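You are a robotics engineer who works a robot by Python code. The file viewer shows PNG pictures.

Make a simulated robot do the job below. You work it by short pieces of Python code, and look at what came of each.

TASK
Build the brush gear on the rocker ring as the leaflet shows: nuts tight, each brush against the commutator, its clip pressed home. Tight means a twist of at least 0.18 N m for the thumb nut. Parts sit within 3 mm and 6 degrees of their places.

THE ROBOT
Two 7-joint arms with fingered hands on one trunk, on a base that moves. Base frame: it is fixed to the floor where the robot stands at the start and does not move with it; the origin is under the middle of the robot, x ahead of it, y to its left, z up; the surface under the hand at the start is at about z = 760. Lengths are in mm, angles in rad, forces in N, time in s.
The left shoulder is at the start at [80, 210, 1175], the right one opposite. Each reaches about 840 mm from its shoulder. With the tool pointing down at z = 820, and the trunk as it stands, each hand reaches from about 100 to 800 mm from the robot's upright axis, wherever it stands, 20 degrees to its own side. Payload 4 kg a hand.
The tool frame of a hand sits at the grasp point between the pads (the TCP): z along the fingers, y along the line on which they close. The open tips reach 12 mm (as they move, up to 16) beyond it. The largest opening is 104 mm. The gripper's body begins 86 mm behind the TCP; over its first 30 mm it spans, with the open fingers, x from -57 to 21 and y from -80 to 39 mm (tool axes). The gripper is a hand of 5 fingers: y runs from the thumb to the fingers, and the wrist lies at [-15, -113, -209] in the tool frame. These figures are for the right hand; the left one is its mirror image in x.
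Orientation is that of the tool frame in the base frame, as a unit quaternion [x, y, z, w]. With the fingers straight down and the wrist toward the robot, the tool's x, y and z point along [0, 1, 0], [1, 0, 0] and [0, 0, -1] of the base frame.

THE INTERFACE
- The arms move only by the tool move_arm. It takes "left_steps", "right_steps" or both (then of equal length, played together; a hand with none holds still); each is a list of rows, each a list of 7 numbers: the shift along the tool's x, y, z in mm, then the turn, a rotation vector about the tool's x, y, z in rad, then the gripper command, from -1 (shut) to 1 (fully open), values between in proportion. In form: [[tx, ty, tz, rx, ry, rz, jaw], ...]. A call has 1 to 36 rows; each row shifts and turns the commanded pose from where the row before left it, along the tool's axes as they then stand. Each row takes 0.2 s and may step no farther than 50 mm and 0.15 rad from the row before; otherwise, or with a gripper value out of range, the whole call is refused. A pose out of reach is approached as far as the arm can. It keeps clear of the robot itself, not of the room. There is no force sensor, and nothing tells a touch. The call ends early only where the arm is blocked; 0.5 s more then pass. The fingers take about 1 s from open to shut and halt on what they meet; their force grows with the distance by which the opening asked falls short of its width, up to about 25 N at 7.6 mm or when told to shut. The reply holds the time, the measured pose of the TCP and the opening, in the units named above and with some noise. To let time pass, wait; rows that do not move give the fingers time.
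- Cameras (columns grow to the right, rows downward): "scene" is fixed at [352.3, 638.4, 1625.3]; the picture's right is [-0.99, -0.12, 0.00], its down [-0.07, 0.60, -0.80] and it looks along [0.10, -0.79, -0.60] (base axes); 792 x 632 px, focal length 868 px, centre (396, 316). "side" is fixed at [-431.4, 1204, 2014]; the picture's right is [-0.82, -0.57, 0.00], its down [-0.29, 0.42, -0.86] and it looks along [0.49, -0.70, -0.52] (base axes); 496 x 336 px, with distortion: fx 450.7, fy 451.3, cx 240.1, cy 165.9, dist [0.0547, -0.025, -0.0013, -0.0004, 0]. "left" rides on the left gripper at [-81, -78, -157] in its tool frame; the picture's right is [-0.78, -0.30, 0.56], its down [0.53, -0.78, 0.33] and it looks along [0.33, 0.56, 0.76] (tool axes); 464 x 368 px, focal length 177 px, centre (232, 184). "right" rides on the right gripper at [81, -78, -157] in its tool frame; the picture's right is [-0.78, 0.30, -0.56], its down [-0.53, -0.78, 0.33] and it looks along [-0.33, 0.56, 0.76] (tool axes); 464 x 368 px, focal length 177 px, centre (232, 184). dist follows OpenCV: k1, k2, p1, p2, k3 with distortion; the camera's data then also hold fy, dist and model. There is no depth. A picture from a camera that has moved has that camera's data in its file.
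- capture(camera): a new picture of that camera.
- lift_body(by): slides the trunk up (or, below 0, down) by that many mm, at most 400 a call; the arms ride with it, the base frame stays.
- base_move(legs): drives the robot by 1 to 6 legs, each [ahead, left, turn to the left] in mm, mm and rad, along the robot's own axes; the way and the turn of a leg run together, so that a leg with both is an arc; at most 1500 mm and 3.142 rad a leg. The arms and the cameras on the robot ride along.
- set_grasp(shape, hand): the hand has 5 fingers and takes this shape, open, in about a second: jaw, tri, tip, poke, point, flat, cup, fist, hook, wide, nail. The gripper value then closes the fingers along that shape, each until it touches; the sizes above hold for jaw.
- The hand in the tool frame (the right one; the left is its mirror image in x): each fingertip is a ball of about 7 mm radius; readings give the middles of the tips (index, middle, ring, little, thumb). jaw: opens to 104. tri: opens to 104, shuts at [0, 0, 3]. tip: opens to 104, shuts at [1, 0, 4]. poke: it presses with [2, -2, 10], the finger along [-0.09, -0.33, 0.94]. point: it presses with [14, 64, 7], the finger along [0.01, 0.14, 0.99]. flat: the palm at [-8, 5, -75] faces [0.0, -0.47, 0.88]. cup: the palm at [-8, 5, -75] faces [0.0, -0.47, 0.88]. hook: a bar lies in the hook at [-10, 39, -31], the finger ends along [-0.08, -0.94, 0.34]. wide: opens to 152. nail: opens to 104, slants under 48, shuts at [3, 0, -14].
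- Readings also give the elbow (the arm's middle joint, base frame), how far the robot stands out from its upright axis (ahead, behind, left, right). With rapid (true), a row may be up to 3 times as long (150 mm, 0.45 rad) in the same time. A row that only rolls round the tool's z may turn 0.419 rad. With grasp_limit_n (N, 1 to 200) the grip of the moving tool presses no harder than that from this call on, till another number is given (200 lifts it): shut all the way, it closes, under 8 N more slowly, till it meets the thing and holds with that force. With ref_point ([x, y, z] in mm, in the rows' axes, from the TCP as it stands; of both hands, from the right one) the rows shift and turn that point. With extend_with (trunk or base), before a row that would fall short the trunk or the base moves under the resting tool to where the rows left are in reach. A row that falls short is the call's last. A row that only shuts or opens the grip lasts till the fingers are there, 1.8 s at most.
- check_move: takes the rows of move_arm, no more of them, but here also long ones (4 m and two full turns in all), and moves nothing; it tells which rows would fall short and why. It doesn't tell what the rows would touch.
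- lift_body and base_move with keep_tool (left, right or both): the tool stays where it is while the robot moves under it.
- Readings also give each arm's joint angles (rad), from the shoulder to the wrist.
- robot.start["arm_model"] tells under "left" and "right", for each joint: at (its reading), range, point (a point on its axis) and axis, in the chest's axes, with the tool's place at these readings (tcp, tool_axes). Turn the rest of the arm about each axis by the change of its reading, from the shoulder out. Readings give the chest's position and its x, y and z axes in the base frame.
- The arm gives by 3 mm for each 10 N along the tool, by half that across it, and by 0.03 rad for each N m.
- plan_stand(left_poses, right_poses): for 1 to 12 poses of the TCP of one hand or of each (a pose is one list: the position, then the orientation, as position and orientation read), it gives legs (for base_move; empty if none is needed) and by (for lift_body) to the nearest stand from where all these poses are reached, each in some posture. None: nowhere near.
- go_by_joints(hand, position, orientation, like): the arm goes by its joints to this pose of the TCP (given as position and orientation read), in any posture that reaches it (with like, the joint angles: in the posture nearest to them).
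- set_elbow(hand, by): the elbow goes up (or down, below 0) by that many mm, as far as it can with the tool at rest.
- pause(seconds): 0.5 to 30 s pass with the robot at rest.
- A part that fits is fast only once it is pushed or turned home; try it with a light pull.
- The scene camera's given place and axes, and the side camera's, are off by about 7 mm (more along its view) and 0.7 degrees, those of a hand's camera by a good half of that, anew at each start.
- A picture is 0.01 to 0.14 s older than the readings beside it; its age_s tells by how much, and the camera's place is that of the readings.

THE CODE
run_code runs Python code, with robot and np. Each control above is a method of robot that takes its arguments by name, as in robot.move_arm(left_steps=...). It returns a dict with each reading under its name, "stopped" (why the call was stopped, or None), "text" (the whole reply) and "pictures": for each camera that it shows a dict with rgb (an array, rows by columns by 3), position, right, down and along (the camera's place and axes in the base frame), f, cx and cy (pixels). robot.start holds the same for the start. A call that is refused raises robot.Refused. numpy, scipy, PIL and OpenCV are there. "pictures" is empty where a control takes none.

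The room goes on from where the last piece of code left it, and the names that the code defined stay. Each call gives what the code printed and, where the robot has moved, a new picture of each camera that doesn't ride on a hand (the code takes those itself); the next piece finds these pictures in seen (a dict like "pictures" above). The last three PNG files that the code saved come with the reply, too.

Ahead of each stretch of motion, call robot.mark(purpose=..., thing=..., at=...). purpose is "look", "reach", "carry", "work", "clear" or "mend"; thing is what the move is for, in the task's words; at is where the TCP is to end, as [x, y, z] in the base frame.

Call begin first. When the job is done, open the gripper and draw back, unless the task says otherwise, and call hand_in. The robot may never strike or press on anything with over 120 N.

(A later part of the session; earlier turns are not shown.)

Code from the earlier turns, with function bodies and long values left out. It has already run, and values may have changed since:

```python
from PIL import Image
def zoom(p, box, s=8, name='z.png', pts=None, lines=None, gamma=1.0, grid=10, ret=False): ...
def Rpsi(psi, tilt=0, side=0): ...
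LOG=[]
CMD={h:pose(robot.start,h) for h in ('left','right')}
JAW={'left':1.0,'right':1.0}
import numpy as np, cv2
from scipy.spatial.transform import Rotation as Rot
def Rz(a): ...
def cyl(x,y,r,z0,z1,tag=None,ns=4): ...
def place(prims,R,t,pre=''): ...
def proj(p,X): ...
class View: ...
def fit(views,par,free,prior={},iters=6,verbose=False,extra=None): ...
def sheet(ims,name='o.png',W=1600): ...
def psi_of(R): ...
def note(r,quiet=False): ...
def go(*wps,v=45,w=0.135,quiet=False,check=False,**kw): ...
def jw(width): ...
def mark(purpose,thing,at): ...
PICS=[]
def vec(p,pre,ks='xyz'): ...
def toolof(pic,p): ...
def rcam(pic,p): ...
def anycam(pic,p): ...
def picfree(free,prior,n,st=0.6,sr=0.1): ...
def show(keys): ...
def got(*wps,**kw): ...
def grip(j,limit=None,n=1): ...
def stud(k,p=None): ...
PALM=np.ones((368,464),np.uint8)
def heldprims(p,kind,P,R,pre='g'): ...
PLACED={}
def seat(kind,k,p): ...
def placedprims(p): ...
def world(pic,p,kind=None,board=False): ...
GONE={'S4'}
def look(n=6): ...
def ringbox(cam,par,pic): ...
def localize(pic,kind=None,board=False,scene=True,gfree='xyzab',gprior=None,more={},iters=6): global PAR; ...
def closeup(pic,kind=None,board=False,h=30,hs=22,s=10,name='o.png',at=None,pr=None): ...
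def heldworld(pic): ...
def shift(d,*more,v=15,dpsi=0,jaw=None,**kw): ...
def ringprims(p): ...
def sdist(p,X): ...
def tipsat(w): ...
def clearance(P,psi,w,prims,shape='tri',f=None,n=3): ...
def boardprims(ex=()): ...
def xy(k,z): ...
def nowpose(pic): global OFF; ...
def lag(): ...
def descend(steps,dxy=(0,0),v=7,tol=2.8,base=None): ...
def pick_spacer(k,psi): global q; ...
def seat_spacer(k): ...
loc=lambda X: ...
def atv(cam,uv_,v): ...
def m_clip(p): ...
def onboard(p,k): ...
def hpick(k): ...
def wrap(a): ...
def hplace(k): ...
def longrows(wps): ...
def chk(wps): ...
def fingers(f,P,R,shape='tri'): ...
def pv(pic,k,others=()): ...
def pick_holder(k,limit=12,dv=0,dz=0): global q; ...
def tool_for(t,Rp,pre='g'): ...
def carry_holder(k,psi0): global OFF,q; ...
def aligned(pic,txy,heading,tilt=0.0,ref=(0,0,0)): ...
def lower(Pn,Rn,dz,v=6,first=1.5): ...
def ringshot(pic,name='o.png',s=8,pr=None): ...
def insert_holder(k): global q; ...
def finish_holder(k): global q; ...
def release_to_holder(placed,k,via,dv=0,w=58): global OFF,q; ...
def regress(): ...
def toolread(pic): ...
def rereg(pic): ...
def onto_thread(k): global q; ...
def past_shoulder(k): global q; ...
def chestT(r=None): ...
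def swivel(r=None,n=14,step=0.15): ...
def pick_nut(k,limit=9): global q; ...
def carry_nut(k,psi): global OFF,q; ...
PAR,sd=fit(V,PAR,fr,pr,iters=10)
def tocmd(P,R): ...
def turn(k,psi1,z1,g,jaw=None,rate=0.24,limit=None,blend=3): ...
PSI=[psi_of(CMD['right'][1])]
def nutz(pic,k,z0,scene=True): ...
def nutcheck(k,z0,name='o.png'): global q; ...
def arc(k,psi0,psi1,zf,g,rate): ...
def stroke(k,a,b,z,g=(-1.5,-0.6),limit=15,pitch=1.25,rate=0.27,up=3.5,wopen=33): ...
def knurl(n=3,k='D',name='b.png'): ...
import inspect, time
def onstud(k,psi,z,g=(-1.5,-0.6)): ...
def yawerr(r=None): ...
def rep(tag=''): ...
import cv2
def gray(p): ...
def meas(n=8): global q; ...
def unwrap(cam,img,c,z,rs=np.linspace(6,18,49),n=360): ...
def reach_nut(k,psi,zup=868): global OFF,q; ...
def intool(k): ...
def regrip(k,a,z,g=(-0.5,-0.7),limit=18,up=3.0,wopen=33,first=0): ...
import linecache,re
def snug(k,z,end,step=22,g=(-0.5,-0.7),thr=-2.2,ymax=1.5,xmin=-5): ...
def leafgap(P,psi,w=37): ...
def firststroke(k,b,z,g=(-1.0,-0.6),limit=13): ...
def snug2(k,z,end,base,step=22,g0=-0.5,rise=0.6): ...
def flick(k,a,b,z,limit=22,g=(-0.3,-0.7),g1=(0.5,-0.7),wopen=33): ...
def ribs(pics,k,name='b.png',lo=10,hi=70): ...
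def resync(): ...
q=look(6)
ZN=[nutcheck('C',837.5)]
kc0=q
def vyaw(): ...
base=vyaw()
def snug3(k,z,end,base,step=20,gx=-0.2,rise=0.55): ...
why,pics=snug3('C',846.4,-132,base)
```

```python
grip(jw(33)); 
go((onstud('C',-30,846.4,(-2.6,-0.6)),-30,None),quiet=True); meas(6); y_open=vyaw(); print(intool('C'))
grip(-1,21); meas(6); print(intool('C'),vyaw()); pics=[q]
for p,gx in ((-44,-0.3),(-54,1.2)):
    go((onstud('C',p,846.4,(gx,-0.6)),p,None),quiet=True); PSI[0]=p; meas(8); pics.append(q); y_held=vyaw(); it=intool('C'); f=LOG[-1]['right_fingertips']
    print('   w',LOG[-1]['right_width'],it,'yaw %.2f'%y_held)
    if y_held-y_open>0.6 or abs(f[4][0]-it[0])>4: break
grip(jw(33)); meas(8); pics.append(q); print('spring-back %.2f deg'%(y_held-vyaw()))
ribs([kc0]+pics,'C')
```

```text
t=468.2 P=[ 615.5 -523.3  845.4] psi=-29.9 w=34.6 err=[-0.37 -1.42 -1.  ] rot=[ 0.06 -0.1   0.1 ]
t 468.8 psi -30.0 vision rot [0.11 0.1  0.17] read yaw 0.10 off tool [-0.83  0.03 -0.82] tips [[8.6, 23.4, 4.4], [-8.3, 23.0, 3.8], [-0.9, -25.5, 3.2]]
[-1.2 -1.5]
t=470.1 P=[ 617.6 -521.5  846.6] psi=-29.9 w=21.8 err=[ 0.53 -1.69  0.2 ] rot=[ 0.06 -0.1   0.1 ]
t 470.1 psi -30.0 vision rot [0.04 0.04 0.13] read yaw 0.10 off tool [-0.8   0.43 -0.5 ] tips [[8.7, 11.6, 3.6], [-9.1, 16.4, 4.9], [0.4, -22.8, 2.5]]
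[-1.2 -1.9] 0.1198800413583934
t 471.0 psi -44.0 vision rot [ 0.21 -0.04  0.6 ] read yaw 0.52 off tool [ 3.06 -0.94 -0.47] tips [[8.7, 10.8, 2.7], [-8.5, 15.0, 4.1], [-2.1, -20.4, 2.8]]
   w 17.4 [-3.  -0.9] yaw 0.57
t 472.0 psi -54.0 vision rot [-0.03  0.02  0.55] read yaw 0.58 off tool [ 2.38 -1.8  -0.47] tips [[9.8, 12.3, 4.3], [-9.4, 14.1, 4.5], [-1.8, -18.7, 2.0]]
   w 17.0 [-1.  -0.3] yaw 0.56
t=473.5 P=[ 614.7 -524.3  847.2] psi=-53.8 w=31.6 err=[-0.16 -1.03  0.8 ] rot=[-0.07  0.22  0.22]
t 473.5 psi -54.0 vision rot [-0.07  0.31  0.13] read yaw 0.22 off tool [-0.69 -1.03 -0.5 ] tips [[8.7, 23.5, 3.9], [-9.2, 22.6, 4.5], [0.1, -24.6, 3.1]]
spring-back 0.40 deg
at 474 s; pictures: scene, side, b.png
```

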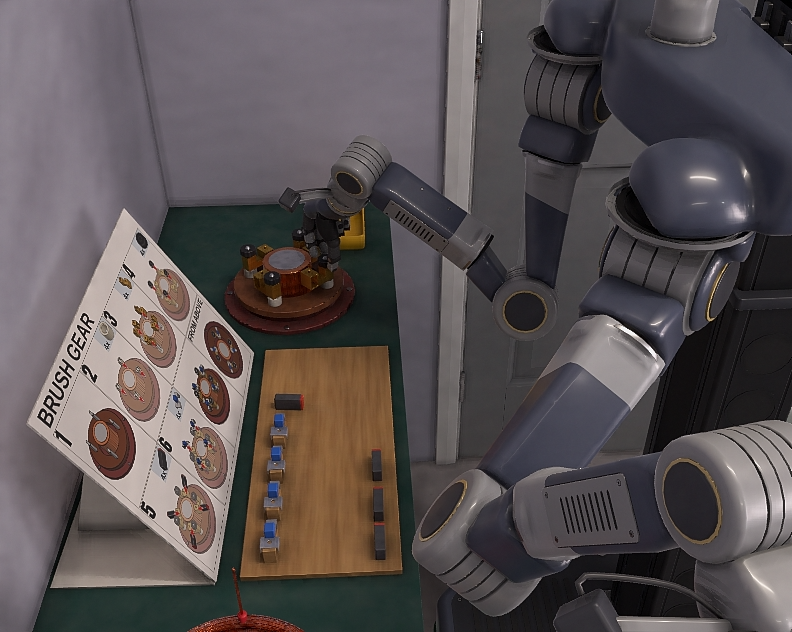

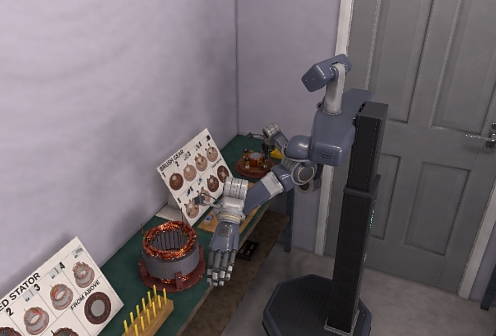

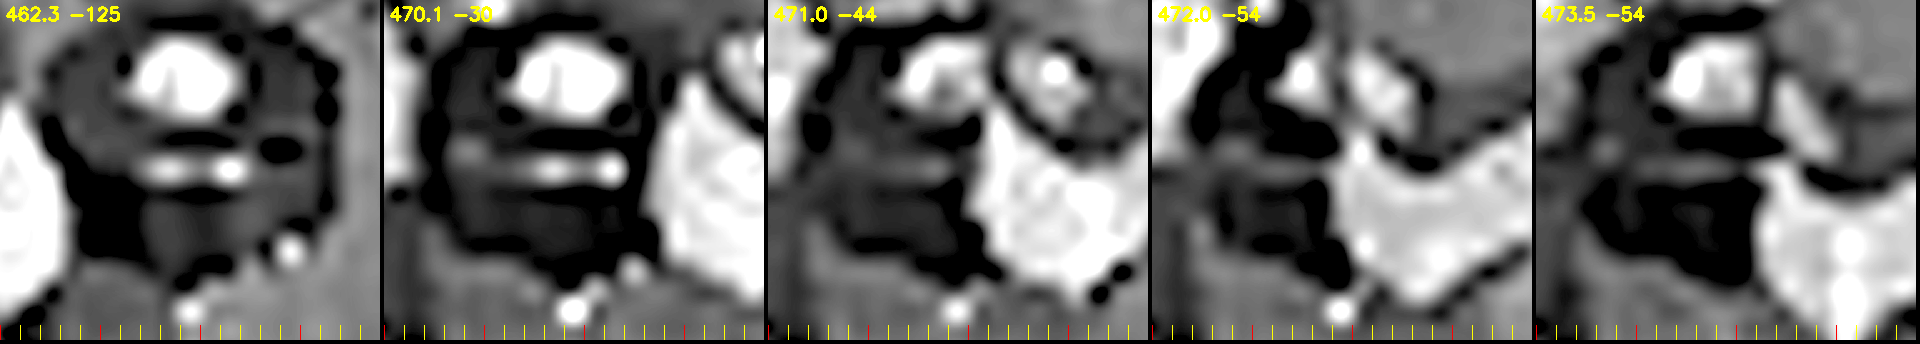

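```python
PLACED[('N','C')]=1; PAR['NCdz']=1.6
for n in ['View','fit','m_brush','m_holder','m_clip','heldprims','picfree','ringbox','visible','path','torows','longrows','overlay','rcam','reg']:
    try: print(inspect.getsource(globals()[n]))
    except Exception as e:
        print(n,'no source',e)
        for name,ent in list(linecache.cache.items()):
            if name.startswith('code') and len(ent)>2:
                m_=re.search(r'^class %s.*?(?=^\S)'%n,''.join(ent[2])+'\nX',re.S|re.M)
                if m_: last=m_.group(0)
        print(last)
```

```text
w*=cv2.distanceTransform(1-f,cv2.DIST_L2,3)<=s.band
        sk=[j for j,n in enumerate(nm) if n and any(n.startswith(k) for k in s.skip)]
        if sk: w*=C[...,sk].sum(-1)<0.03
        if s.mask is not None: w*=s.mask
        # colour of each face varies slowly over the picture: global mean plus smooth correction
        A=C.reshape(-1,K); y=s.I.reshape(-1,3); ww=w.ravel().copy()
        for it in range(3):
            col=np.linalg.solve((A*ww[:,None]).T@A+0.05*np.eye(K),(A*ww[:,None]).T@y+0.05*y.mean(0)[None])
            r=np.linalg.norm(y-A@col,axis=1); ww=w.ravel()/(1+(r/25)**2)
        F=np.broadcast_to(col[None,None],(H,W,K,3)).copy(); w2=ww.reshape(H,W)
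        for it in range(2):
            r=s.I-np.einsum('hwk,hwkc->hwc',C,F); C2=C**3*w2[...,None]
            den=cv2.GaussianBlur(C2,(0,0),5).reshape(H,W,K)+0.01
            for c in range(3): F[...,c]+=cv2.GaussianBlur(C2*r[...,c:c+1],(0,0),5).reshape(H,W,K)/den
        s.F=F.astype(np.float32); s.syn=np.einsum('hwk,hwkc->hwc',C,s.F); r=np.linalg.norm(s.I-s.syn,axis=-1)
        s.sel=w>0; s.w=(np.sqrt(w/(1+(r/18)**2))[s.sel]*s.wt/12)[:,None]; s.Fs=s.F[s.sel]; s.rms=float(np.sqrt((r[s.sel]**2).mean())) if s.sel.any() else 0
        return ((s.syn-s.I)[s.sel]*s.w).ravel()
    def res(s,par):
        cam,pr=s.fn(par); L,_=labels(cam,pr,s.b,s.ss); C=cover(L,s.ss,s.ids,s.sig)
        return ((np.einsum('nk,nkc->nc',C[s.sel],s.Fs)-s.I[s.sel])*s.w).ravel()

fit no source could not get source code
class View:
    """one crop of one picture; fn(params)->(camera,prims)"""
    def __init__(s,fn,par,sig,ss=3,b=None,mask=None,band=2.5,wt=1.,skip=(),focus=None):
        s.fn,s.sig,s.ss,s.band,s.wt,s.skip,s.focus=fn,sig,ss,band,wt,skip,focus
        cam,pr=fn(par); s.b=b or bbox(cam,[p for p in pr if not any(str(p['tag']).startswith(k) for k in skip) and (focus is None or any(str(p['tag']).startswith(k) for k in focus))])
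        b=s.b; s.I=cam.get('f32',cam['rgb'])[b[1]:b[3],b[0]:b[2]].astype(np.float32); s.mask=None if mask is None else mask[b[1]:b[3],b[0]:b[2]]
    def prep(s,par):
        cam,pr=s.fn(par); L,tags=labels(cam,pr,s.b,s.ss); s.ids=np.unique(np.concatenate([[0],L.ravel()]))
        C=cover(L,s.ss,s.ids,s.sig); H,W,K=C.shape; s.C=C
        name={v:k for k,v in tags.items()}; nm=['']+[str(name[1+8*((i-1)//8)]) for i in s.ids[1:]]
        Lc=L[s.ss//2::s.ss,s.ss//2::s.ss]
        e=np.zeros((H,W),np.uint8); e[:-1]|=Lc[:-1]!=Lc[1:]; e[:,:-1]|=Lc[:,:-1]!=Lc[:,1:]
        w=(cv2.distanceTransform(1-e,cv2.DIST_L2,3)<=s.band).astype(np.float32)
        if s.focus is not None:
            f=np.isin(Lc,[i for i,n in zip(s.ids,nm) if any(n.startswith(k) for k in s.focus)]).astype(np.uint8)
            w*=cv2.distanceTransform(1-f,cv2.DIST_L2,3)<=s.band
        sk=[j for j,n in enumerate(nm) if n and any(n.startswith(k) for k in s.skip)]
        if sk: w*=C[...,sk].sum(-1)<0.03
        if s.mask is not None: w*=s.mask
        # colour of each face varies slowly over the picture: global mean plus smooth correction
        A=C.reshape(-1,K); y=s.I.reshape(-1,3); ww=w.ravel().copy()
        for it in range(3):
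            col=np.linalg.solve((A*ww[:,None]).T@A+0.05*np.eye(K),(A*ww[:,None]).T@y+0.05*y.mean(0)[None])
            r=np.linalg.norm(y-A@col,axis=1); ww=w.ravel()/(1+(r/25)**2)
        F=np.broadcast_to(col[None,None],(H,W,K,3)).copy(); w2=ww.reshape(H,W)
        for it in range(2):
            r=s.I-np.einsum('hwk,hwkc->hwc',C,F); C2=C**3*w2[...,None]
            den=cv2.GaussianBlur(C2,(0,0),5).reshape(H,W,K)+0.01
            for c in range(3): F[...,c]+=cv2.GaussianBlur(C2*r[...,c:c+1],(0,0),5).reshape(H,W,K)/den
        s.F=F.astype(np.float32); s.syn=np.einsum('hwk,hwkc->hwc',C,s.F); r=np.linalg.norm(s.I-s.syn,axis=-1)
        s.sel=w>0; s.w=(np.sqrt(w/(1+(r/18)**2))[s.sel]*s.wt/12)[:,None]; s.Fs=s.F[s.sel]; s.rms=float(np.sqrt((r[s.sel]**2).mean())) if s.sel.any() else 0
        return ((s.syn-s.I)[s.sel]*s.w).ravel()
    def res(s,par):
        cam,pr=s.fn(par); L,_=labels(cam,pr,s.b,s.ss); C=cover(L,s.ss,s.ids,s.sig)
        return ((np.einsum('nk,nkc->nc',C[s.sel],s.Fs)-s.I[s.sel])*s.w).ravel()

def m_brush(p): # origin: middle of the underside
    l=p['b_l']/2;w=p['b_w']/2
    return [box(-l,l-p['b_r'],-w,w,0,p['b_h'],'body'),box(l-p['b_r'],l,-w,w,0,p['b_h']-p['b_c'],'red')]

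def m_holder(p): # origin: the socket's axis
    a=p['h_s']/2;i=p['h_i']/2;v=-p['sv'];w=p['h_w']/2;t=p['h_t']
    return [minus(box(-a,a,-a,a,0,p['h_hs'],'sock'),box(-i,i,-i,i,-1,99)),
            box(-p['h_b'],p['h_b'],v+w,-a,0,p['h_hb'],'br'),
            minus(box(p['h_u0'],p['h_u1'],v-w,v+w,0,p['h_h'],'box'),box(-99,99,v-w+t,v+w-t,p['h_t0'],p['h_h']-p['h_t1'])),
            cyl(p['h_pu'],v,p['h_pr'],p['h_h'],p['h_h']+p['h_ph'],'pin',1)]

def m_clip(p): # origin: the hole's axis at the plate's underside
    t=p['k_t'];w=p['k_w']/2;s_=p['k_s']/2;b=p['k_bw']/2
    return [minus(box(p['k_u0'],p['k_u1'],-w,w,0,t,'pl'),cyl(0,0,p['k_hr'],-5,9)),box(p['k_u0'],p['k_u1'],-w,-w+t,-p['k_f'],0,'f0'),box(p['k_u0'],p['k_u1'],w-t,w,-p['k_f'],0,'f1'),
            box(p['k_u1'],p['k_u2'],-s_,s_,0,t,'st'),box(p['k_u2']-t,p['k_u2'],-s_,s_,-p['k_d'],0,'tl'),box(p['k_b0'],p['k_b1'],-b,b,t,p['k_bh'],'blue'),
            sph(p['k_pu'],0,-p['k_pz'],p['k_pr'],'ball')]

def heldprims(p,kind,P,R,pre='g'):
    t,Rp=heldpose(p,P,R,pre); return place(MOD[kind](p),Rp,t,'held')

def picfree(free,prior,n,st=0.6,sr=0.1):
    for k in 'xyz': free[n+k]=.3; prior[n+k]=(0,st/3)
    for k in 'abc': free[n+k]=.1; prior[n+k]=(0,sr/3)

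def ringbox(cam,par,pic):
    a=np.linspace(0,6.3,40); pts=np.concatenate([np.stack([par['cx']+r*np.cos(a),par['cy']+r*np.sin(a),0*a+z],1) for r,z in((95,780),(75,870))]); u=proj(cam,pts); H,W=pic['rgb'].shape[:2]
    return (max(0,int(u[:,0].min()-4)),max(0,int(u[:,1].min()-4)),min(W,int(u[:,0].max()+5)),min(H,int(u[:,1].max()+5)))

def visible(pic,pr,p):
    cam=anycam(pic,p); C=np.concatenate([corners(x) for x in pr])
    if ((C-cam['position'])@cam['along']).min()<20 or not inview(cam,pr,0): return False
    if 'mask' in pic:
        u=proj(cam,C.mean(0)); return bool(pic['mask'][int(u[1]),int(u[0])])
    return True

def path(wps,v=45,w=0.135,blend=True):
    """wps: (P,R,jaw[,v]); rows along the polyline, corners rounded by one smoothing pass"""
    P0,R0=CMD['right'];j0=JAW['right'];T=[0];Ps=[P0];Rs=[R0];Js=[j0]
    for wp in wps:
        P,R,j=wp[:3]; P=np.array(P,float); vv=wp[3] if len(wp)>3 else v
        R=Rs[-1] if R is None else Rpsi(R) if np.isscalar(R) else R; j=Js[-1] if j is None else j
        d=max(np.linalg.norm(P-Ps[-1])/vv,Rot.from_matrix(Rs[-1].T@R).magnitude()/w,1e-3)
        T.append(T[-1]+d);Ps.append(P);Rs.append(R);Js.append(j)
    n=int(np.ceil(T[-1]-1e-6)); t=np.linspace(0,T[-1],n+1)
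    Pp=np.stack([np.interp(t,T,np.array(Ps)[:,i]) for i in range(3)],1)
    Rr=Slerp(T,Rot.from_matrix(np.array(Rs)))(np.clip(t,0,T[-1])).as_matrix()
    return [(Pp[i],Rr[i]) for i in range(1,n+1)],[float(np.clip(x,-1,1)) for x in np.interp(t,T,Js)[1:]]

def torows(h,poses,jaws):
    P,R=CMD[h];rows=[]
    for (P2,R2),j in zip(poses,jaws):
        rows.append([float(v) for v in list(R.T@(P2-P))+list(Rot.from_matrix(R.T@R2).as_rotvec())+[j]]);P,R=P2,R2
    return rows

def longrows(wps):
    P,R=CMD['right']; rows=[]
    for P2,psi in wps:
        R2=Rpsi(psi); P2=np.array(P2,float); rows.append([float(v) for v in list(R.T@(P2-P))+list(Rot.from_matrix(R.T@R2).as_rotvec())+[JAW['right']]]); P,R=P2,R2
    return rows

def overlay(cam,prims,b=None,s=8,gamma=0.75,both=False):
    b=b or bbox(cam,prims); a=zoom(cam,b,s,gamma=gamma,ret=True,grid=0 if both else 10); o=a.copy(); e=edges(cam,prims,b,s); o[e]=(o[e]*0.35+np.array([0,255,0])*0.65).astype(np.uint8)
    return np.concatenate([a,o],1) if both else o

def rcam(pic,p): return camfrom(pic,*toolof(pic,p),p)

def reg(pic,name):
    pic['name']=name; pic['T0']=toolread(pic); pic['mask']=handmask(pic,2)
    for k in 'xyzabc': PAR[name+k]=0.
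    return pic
at 474 s; pictures: none, as the robot has not moved
```

```python
for name,ent in sorted([(n_,e_) for n_,e_ in linecache.cache.items() if n_.startswith('code') and len(e_)>2],key=lambda x:int(x[0][4:])):
    m_=re.search(r'^def fit\(.*?(?=^\S)',''.join(ent[2])+'\nX',re.S|re.M)
    if m_: last=m_.group(0)
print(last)
def boxframe(k,p=None):
    """origin: middle of the tunnel's floor at the outer mouth; u outward"""
    p=p or PAR; t,R=seat('H',k,p); g=lambda c:p.get('H'+k+'d'+c,0)
    t=t+R@[g('u'),g('v'),g('z')]; R=R@Rz(g('a'))
    return t+R@[p['h_u1'],-p['sv'],p['h_t0']],R
byname={x['name']:x for x in PICS if 'name' in x}
cand=[]
for n_,x in byname.items():
    if not n_.startswith('q') or x['reading']['t']<135: continue
    cam=rcam(x,PAR)
    for k in 'ABCD':
        t,R=boxframe(k); c=t+[0,0,10]; v=cam['position']-c; dist=np.linalg.norm(v); u_=proj(cam,c)
        if 30<u_[0]<434 and 30<u_[1]<338 and PALM[int(u_[1]),int(u_[0])]:
            cand.append((float(v@R[:,0])/dist/dist**2*1e4,n_,k))
cand.sort(reverse=True); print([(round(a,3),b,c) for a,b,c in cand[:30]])
ims=[]; used=set()
for s_,n_,k in cand:
    x=byname[n_]; key=(k,round(psi_of(x['cmd'][1])/25),round(x['cmd'][0][0]/40),round(x['cmd'][0][1]/40))
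    if key in used: continue
    used.add(key); t,R=boxframe(k); c=proj(rcam(x,PAR),t+[0,0,10]).astype(int)
    a=zoom(x,(c[0]-18,c[1]-18,c[0]+18,c[1]+18),12,ret=True,gamma=.55,grid=0); cv2.putText(a,n_+k,(5,20),0,.6,(255,255,0),2); ims.append(a)
    if len(ims)>=12: break
sheet(ims,'b.png',W=1800)
```

```text
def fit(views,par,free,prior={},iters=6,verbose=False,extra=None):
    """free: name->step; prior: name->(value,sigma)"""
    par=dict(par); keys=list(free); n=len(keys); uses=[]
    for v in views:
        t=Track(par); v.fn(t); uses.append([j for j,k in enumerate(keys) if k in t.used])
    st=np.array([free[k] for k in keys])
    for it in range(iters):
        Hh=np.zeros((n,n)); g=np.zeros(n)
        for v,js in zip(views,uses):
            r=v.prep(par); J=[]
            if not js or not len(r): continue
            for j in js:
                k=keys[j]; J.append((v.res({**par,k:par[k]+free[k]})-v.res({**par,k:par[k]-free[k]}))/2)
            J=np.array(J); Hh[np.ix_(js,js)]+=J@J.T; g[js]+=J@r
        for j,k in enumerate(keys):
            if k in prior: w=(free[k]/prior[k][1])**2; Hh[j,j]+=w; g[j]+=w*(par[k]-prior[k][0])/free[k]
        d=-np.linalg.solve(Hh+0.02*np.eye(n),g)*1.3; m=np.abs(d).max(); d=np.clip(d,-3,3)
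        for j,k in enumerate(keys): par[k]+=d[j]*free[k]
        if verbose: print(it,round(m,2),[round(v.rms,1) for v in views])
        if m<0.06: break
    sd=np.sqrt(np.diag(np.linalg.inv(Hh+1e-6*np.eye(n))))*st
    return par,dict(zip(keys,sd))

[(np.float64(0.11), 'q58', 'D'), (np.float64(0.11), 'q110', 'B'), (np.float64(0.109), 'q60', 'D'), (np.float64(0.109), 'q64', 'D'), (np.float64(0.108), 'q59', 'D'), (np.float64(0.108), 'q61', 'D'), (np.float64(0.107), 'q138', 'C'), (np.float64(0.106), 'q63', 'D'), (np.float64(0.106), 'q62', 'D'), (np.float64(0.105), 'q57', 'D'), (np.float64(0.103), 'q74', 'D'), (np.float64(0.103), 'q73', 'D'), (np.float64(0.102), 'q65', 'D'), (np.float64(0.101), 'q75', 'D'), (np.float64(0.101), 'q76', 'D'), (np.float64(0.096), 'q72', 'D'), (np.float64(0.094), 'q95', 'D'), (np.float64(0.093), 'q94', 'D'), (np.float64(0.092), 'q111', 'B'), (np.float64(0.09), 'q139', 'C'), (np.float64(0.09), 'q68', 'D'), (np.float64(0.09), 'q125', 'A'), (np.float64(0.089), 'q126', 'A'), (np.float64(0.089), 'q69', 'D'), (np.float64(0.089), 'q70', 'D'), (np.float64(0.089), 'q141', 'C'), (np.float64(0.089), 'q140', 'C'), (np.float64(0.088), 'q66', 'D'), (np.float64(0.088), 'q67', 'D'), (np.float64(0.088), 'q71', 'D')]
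at 474 s; pictures: b.png
```

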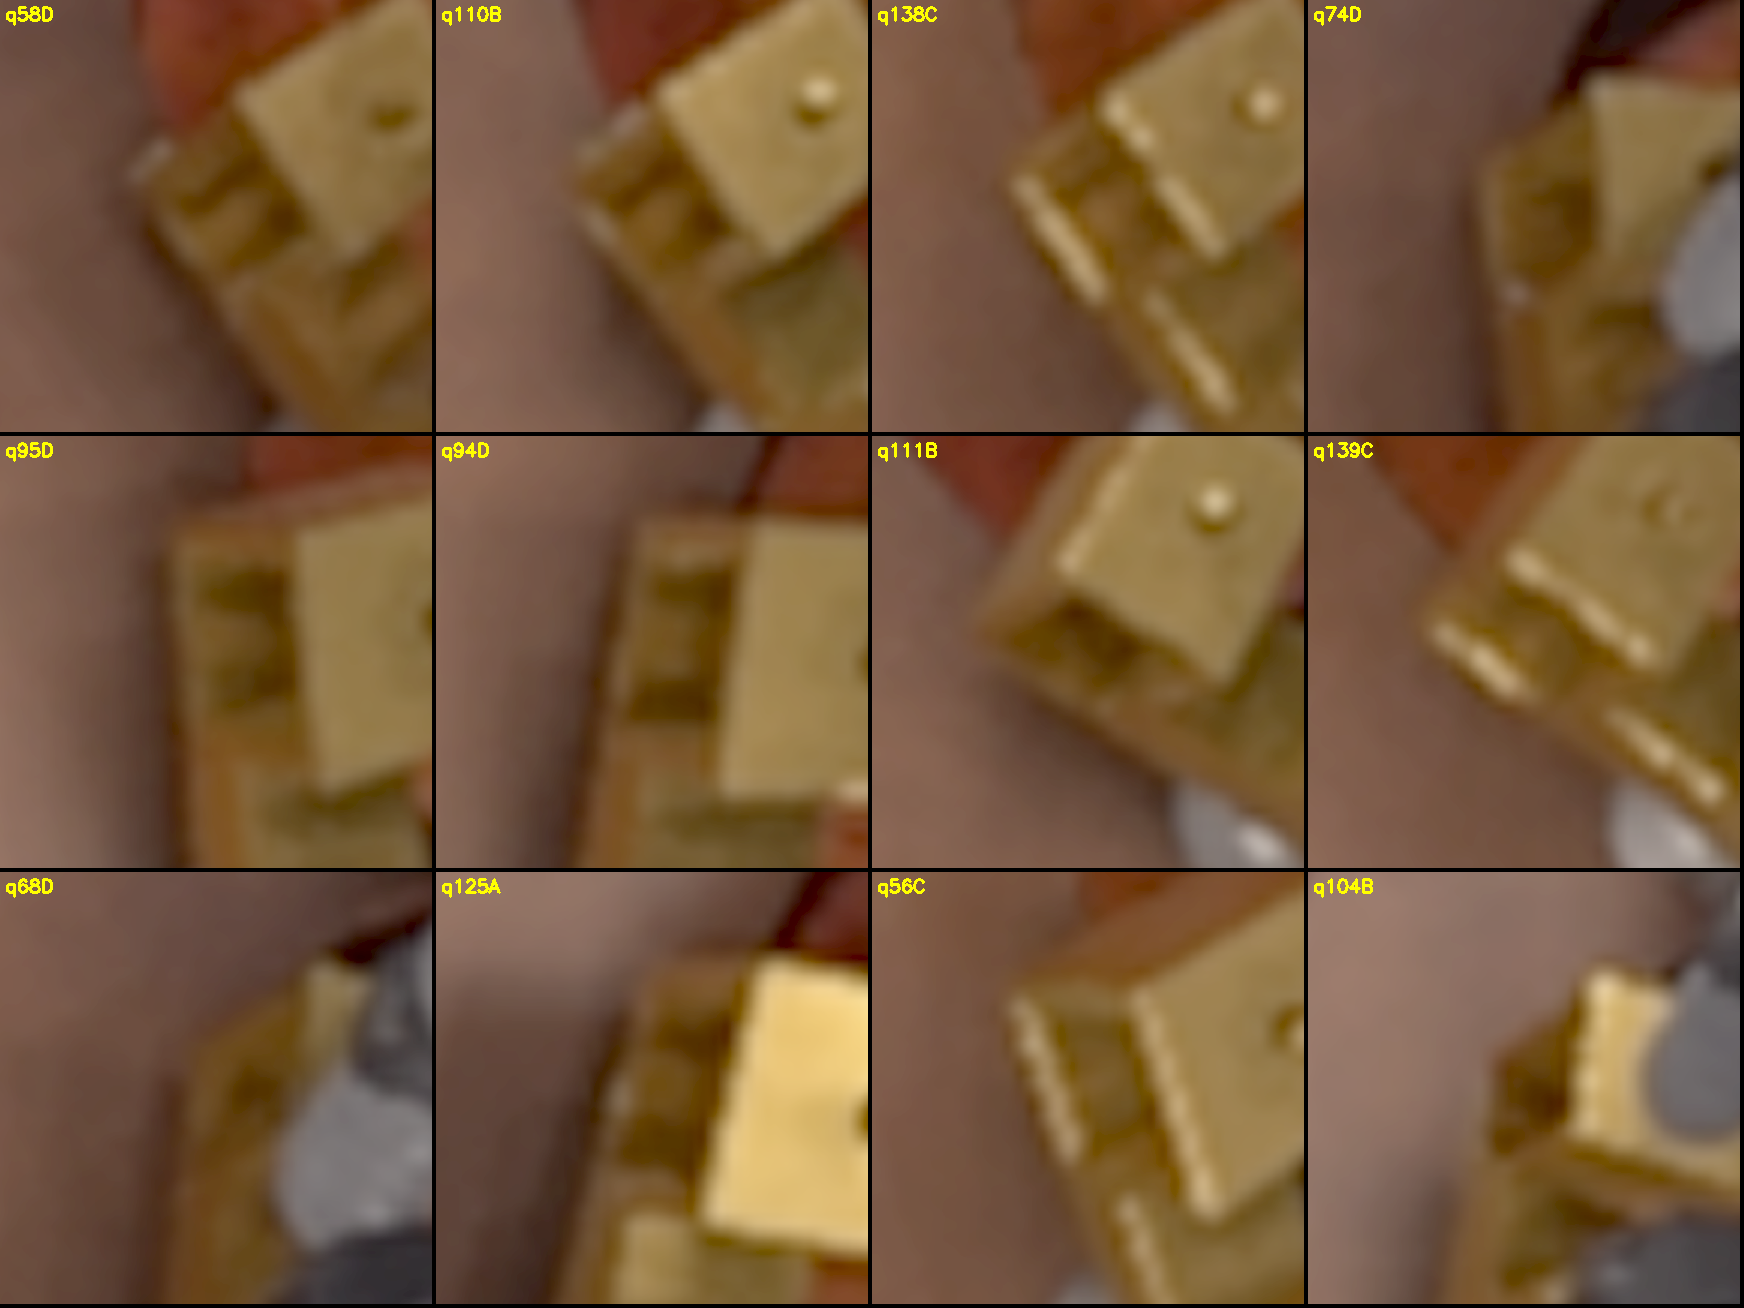

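```python
def grippt(k,back=7.0,z=0):
    a=np.radians(PAR[k+'_a']); return np.array([PAR[k+'_x'],PAR[k+'_y'],z])+(PAR['b_l']/2-back)*np.array([np.cos(a),np.sin(a),0])
OFF=np.array([0,0.5,-0.3]); P=CMD['right'][0]+OFF
T=grippt('B3',z=812); psi=PAR['B3_a']+90
mark('reach','brush',grippt('B3',z=785))
m=(P+T)/2; m[2]=866
got((P+[0,0,21],-50,None,11),(m,-18,None,45),(T+[0,-10,14],psi,None,45),(T,psi,None,14),check=True)
r=robot.set_grasp(shape='tip',hand='right'); JAW['right']=1.0; note(r); print(r['right_fingertips'],r['right_joint angles'],r['right_elbow'])
q=look(8); P,R=localize(q,board=True)
Image.fromarray(cv2.resize(np.asarray(q['rgb']).astype(np.uint8),None,fx=2.5,fy=2.5,interpolation=cv2.INTER_CUBIC)).save('b.png')
closeup(q,board=True,at=xy('B3',780),h=40,hs=28)
```

```text
t=476.5 P=[ 478.8 -155.5  811.2] psi=10.3 w=31.6 err=[-0.89  0.51 -1.1 ] rot=[-0.15 -0.18  0.14]
t=477.4 P=[ 479.1 -155.9  811.3] psi=10.3 w=91.3 err=[-0.59  0.11 -1.  ] rot=[-0.15 -0.18  0.14]
[[0.5, 59.0, 1.7], [-9.4, -3.7, -43.8], [-25.2, -7.3, -55.7], [-36.9, -8.3, -61.4], [-0.1, -59.0, 1.4]] [-1.545, 0.195, 0.604, 1.843, -0.611, -1.559, 0.782] [240.6, -418.5, 877.1]
tool [ 478.71 -156.61  812.59] -reading [-0.39 -0.71  1.29] -cmd [-0.99 -0.6   0.29] rot-cmd [-0.18 -0.18  0.02]
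at 481 s; pictures: scene, side, b.png, o.png
```

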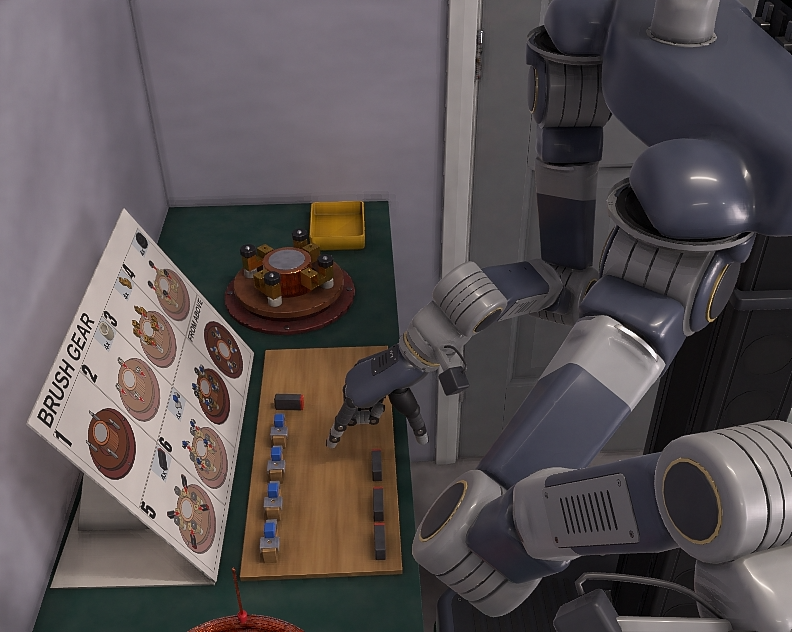

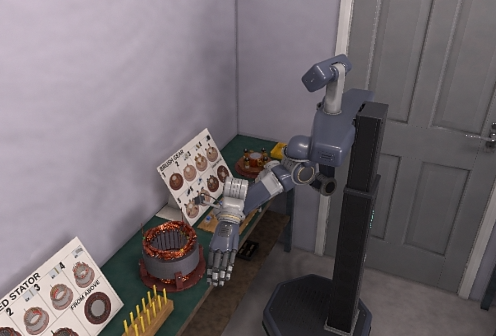

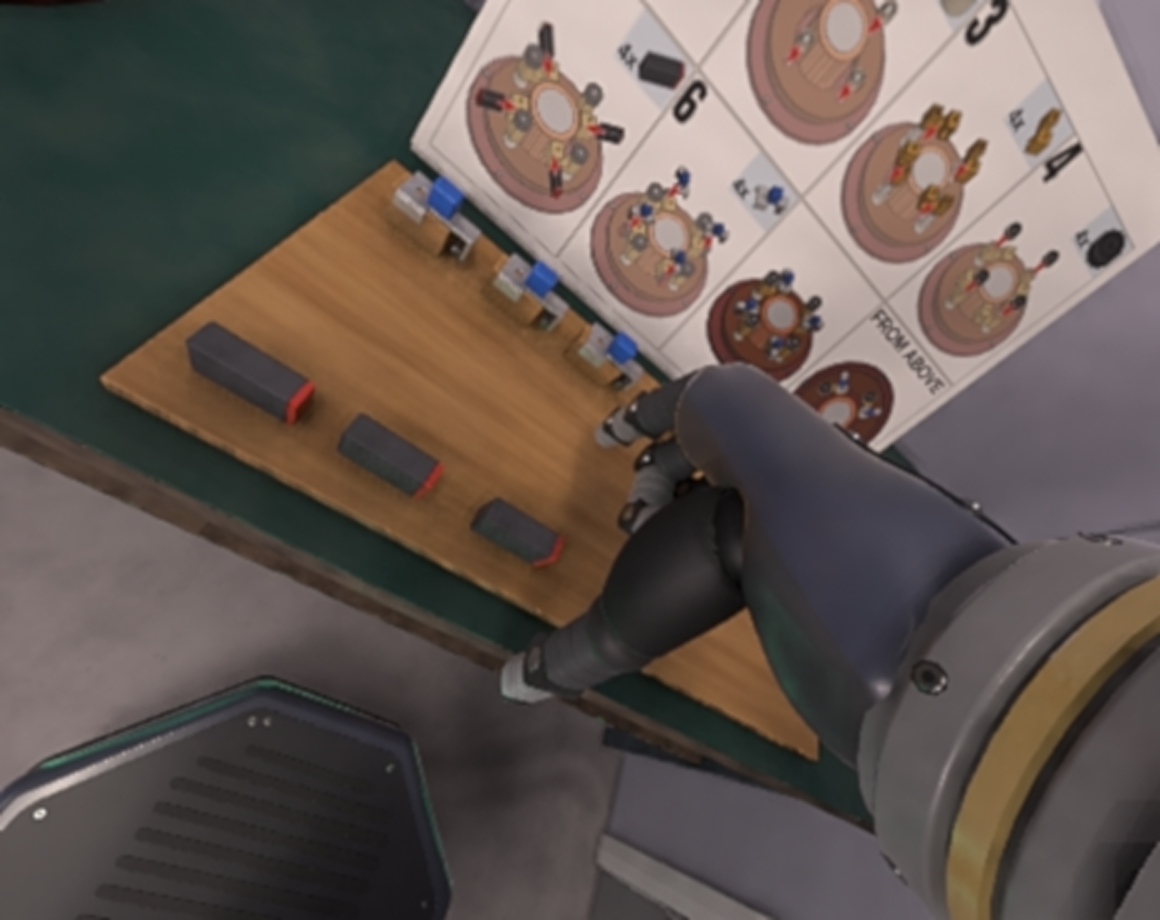

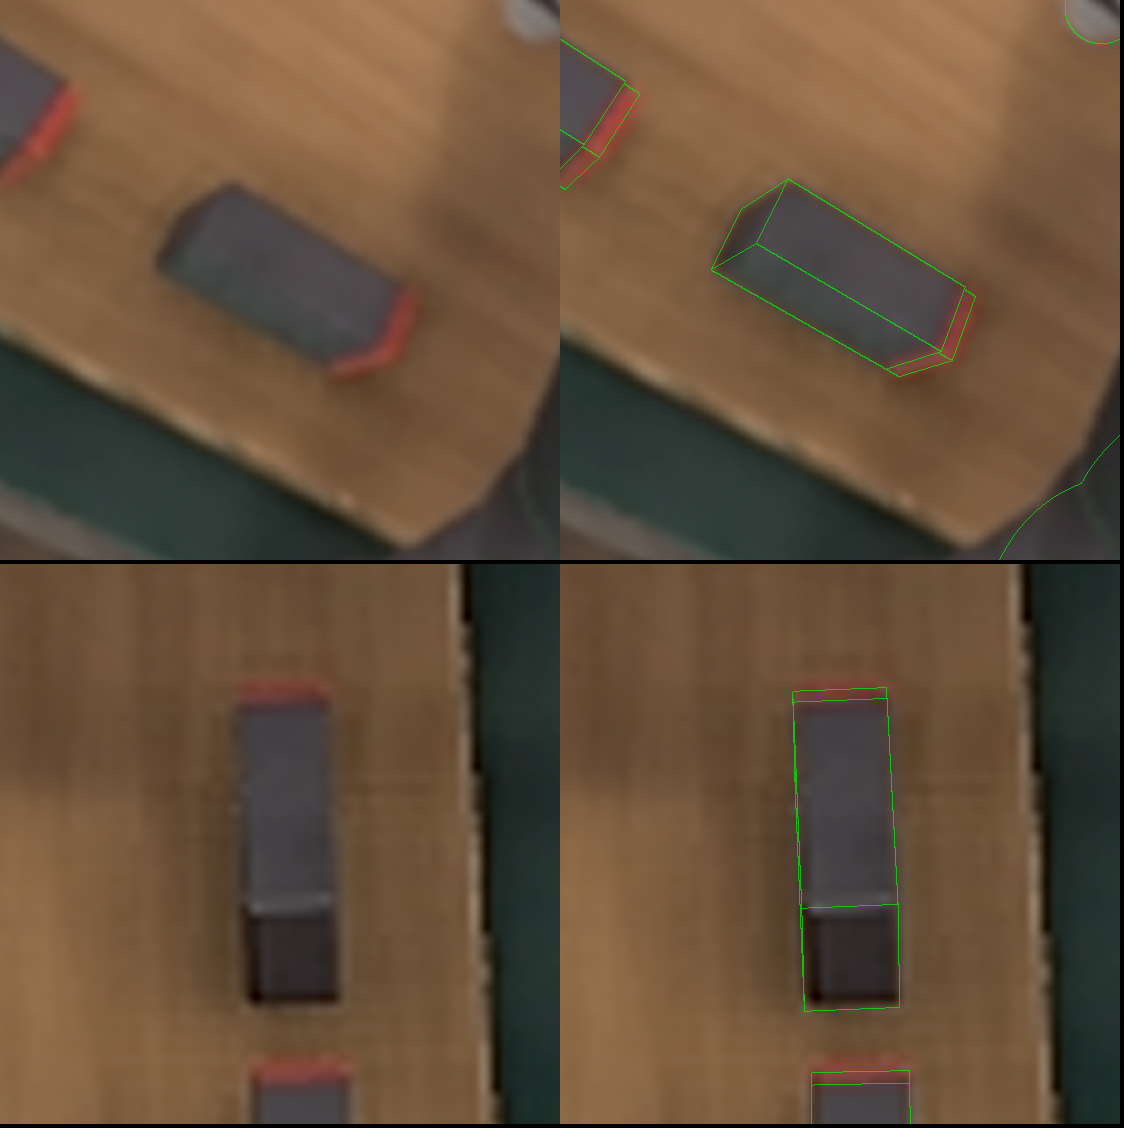

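```python
t0=time.time()
qB3=q
byname={x['name']:x for x in PICS if 'name' in x}
tt={'D':207,'A':302,'B':383,'C':462}
names=[n_ for n_,x in byname.items() if n_.startswith('q') and x['reading']['t']>=207 and x['cmd'][0][1]<-430]
print([(n_,byname[n_]['reading']['t'],round(psi_of(byname[n_]['cmd'][1]))) for n_ in names])
```

```text
[('q66', 208.0, -100), ('q67', 208.0, -100), ('q68', 214.1, -56), ('q69', 215.6, -56), ('q70', 215.6, -56), ('q71', 217.5, -56), ('q72', 218.2, -63), ('q73', 218.9, -70), ('q74', 218.9, -70), ('q75', 219.4, -70), ('q76', 220.9, -70), ('q79', 230.8, 110), ('q80', 232.5, 110), ('q81', 237.3, -120), ('q82', 245.5, -120), ('q83', 253.8, -120), ('q84', 262.0, -120), ('q85', 270.2, -120), ('q86', 284.5, -110), ('q87', 284.5, -110), ('q88', 291.8, 66), ('q89', 292.8, 44), ('q90', 293.9, 22), ('q91', 294.8, 0), ('q92', 295.8, -22), ('q93', 296.9, -44), ('q94', 297.8, -55), ('q95', 298.7, -70), ('q96', 299.5, -85), ('q97', 300.3, -100), ('q98', 303.1, -100), ('q101', 314.5, 130), ('q102', 315.5, 130), ('q103', 316.3, 130), ('q104', 318.5, 130), ('q105', 324.0, -125), ('q106', 333.4, -125), ('q107', 342.8, -125), ('q108', 352.0, -125), ('q109', 361.5, -125), ('q110', 368.0, 80), ('q111', 369.1, 58), ('q112', 370.2, 36), ('q113', 371.2, 14), ('q114', 372.1, -8), ('q115', 373.1, -30), ('q116', 373.9, -44), ('q117', 375.0, -66), ('q118', 375.9, -88), ('q119', 376.6, -102), ('q120', 377.4, -116), ('q121', 378.3, -127), ('q122', 379.8, -127), ('q123', 384.0, -127), ('q124', 385.1, -127), ('q125', 386.0, -139), ('q126', 387.5, -139), ('q129', 400.3, 135), ('q130', 401.3, 135), ('q131', 407.3, -125), ('q132', 418.4, -125), ('q133', 429.3, -125), ('q134', 439.7, -125), ('q135', 450.3, -125), ('q136', 460.8, -125), ('q137', 462.3, -125), ('q138', 465.6, -10), ('q139',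 466.7, -30), ('q140', 468.8, -30), ('q141', 470.1, -30), ('q142', 471.0, -44), ('q143', 472.0, -54), ('q144', 473.5, -54)]
at 481 s; pictures: none, as the robot has not moved
```

```python
for k in 'ABCD':
    for c_ in 'uvza':
        PAR.setdefault('H'+k+'d'+c_,1.2 if c_=='z' else 0.)
        PAR.setdefault('N'+k+'d'+c_,0.)
    PAR.setdefault('S'+k+'du',0.);PAR.setdefault('S'+k+'dv',0.);PAR.setdefault('S'+k+'dz',0.)
PAR['SBdz']=0.
ts={'D':140,'A':229,'B':313,'C':399}
def primsat(pic,p):
    t_=pic['reading']['t']; pr=[]
    for x in placedprims(p):
        tg=x['tag']
        if tg.startswith('onN') and t_<tt[tg[3]]: continue
        pr.append(x)
    for k in 'ABCD':
        if ts[k]<=t_<tt[k]: pr+=place([cyl(0,0,16,832,870,'x')],np.eye(3),stud(k,p),'held')
    P,R=toolof(pic,p)
    return ringprims(p)+pr+fingers(np.array(pic['reading']['right_fingertips']),P,R,pic['reading']['right_shape'])
use=['q67','q70','q76','q79','q88','q91','q94','q98','q101','q110','q112','q115','q123','q126','q129','q131','q137','q138','q140','q144']
V=[];fr={};pr_={}
for n_ in use:
    pic=byname[n_]; t_=pic['reading']['t']; sk=['F','held']+['onH'+k for k in 'ABCD' if t_<tt[k]]
    V.append(View(lambda p,pic=pic:(rcam(pic,p),primsat(pic,p)),PAR,.95,b=ringbox(rcam(pic,PAR),PAR,pic),skip=sk,mask=PALM,ss=2)); picfree(fr,pr_,n_,0.9,0.15)
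SC=qB3['scene']
V.append(View(lambda p:(anycam(SC,p),ringprims(p)+placedprims(p)),PAR,.55,b=(222,222,358,336),ss=4,wt=1.5))
for k in 'ABCD':
    for c_,sg in (('u',.6),('v',.6),('z',1.0),('a',3.)): fr['H'+k+'d'+c_]=.3 if c_!='a' else .6; pr_['H'+k+'d'+c_]=(1.2 if c_=='z' else 0,sg/3)
    fr['N'+k+'dz']=.3; pr_['N'+k+'dz']=(1.3,.4)
for k in ('h_w','h_u0','h_u1','h_h','h_pu','h_ph','h_hs','sp_h','zc','rc','n_h','n_r','zr'): fr[k]=.3; pr_[k]=(PAR[k],.8/3)
PAR0=dict(PAR)
PAR1,sd=fit(V,PAR,fr,pr_,iters=5,verbose=True)
print(time.time()-t0)
print({k:(round(float(PAR1[k]),2),round(float(PAR1[k]-PAR0[k]),2)) for k in fr if not k.startswith('q')})
print({n_:np.round(vec(PAR1,n_)-vec(PAR0,n_),2).tolist() for n_ in use})
```

```text
0 1.84 [11.9, 10.0, 11.2, 19.3, 16.0, 18.8, 12.9, 13.3, 10.9, 15.0, 13.9, 18.0, 26.9, 29.3, 12.1, 15.0, 15.4, 16.2, 15.2, 14.9, 20.6]
1 1.41 [11.6, 9.9, 11.0, 18.9, 16.5, 18.8, 12.5, 12.9, 11.0, 14.2, 13.5, 17.7, 25.5, 27.8, 11.0, 14.3, 14.9, 16.0, 14.8, 14.3, 20.4]
2 0.84 [11.6, 9.9, 10.8, 19.0, 17.2, 18.9, 12.2, 12.7, 11.0, 14.1, 13.4, 17.4, 24.4, 26.8, 10.6, 13.9, 14.7, 16.0, 14.8, 14.0, 20.4]
3 0.56 [11.4, 9.8, 10.9, 19.0, 17.2, 19.0, 12.2, 12.7, 11.0, 14.0, 13.3, 17.3, 23.7, 26.5, 10.4, 13.6, 14.5, 15.9, 14.8, 13.8, 20.4]
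4 0.68 [11.5, 9.9, 10.9, 19.1, 17.3, 19.0, 12.3, 12.6, 11.1, 14.0, 13.2, 17.3, 23.5, 26.2, 10.2, 13.5, 14.3, 15.8, 14.8, 13.8, 20.4]
1333.0607824325562
{'HAdu': (0.03, 0.03), 'HAdv': (-0.11, -0.11), 'HAdz': (0.39, -0.81), 'HAda': (-2.3, -2.3), 'NAdz': (0.94, -0.46), 'HBdu': (0.15, 0.15), 'HBdv': (-0.1, -0.1), 'HBdz': (0.64, -0.56), 'HBda': (-1.37, -1.37), 'NBdz': (0.98, -0.32), 'HCdu': (0.16, 0.16), 'HCdv': (-0.2, -0.2), 'HCdz': (1.0, -0.2), 'HCda': (-1.97, -1.97), 'NCdz': (1.4, -0.2), 'HDdu': (0.01, 0.01), 'HDdv': (-0.27, -0.27), 'HDdz': (0.43, -0.77), 'HDda': (-2.85, -2.85), 'NDdz': (1.46, -0.04), 'h_w': (18.31, -0.59), 'h_u0': (-15.95, -0.18), 'h_u1': (7.95, -0.06), 'h_h': (25.04, 0.35), 'h_pu': (-4.04, -0.27), 'h_ph': (4.35, -0.62), 'h_hs': (24.93, 0.17), 'sp_h': (14.07, 0.45), 'zc': (833.83, -0.04), 'rc': (39.57, -0.27), 'n_h': (11.94, -0.88), 'n_r': (12.76, -0.07), 'zr': (793.63, -0.01)}
{'q67': [-0.33, -0.4, -0.27], 'q70': [0.04, 0.12, 0.29], 'q76': [-0.03, -0.05, 0.32], 'q79': [-0.07, 0.36, -0.36], 'q88': [-0.07, -0.12, -0.16], 'q91': [0.07, -0.2, -0.16], 'q94': [-0.19, -0.3, 0.02], 'q98': [-0.15, 0.04, 0.13], 'q101': [-0.48, 0.21, 0.71], 'q110': [0.24, 0.37, 0.35], 'q112': [0.44, 0.1, -0.26], 'q115': [0.09, -0.07, -0.3], 'q123': [-0.23, 0.07, 0.14], 'q126': [-0.24, 0.25, -0.02], 'q129': [0.09, 0.24, -0.12], 'q131': [-0.23, -0.13, -0.15], 'q137': [-0.18, -0.11, -0.51], 'q138': [0.16, -0.09, -0.02], 'q140': [0.1, -0.17, -0.03], 'q144': [0.1, -0.32, -0.16]}
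at 481 s; pictures: none, as the robot has not moved
```

```python
PAR=PAR1
for k in 'ABCD': PAR['H'+k+'dz']=0.5*PAR['H'+k+'dz']+0.3
def refine_part(pic,k):
    global PAR
    F=lambda p:fingers(np.array(pic['reading']['right_fingertips']),*toolof(pic,p),pic['reading']['right_shape'])
    V=[View(lambda p:(rcam(pic,p),onboard(p,k)+F(p)),PAR,.95,focus=[k],skip=['F'],mask=PALM)]
    fr={k+'_x':.3,k+'_y':.3,k+'_a':.7}; old=dict(PAR)
    PAR,sd=fit(V,PAR,fr,{n_:(PAR[n_],(1 if n_[-1]!='a' else 2)/3) for n_ in fr},iters=8)
    print(k,[round(float(PAR[n_]-old[n_]),2) for n_ in fr])
def pick_brush(k,rel=90,back=7.0,limit=10,hold=None):
    global q
    refine_part(q,k); P,R=nowpose(q); psi=wrap(PAR[k+'_a']+rel); dpsi=wrap(psi_of(CMD['right'][1])-psi_of(R))
    Rn=Rpsi(psi); T=grippt(k,back,785.0)-Rn@[0.4,0,0]; jo=jw(25)
    mid=T+[0,0,min(14,(P[2]-T[2])*0.55)]
    got((mid,psi+dpsi,(JAW['right']+2*jo)/3,7),(T,psi+dpsi,jo,7))
    r=grip(-1,limit); print(r['right_fingertips'])
    GONE.add(k); q=look(8); P,R=localize(q,board=True)
    t=R.T@(xy(k,PAR['zbd'])-P); PAR.update(gx=t[0],gy=t[1],gz=t[2],ga=0,gb=0,gc=wrap(PAR[k+'_a']-psi_of(R))); print('expected',t,PAR['gc'])
    return localize(q,'B',board=True,scene=True,gfree='xyc',gprior=dict(c=5))
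q=qB3
pick_brush('B3')
closeup(q,'B',board=True,at=heldworld(q)[0]+[0,0,10],h=36,hs=26)
```

```text
B3 [-0.07, 0.23, 0.32]
t=484.6 P=[ 480.9 -154.8  783.5] psi=10.3 w=22.5 err=[ 0.14  0.26 -1.21] rot=[-0.15 -0.18 -0.16]
t=485.7 P=[ 480.9 -154.8  783.6] psi=10.3 w=5.4 err=[ 0.14  0.26 -1.11] rot=[-0.15 -0.18 -0.16]
[[0.1, 9.9, 4.0], [-8.7, -4.4, -49.1], [-25.2, -6.7, -56.8], [-35.7, -8.0, -63.7], [0.5, -13.1, 3.5]]
tool [ 480.4  -155.4   785.41] -reading [-0.5  -0.6   1.81] -cmd [-0.36 -0.34  0.7 ] rot-cmd [-0.17 -0.23 -0.32]
expected [13.05 -0.79 14.62] -89.66357802509394
tool [ 480.37 -155.39  785.47] -reading [-0.53 -0.59  1.87] -cmd [-0.39 -0.33  0.75] rot-cmd [-0.19 -0.24 -0.33]
held in tool [12.8  -1.46 14.62] [  0.     0.   -88.28] world [ 476.75 -143.1   770.79] up [-0.24  0.19] u-heading -78.1
at 486 s; pictures: scene, side, o.png
```

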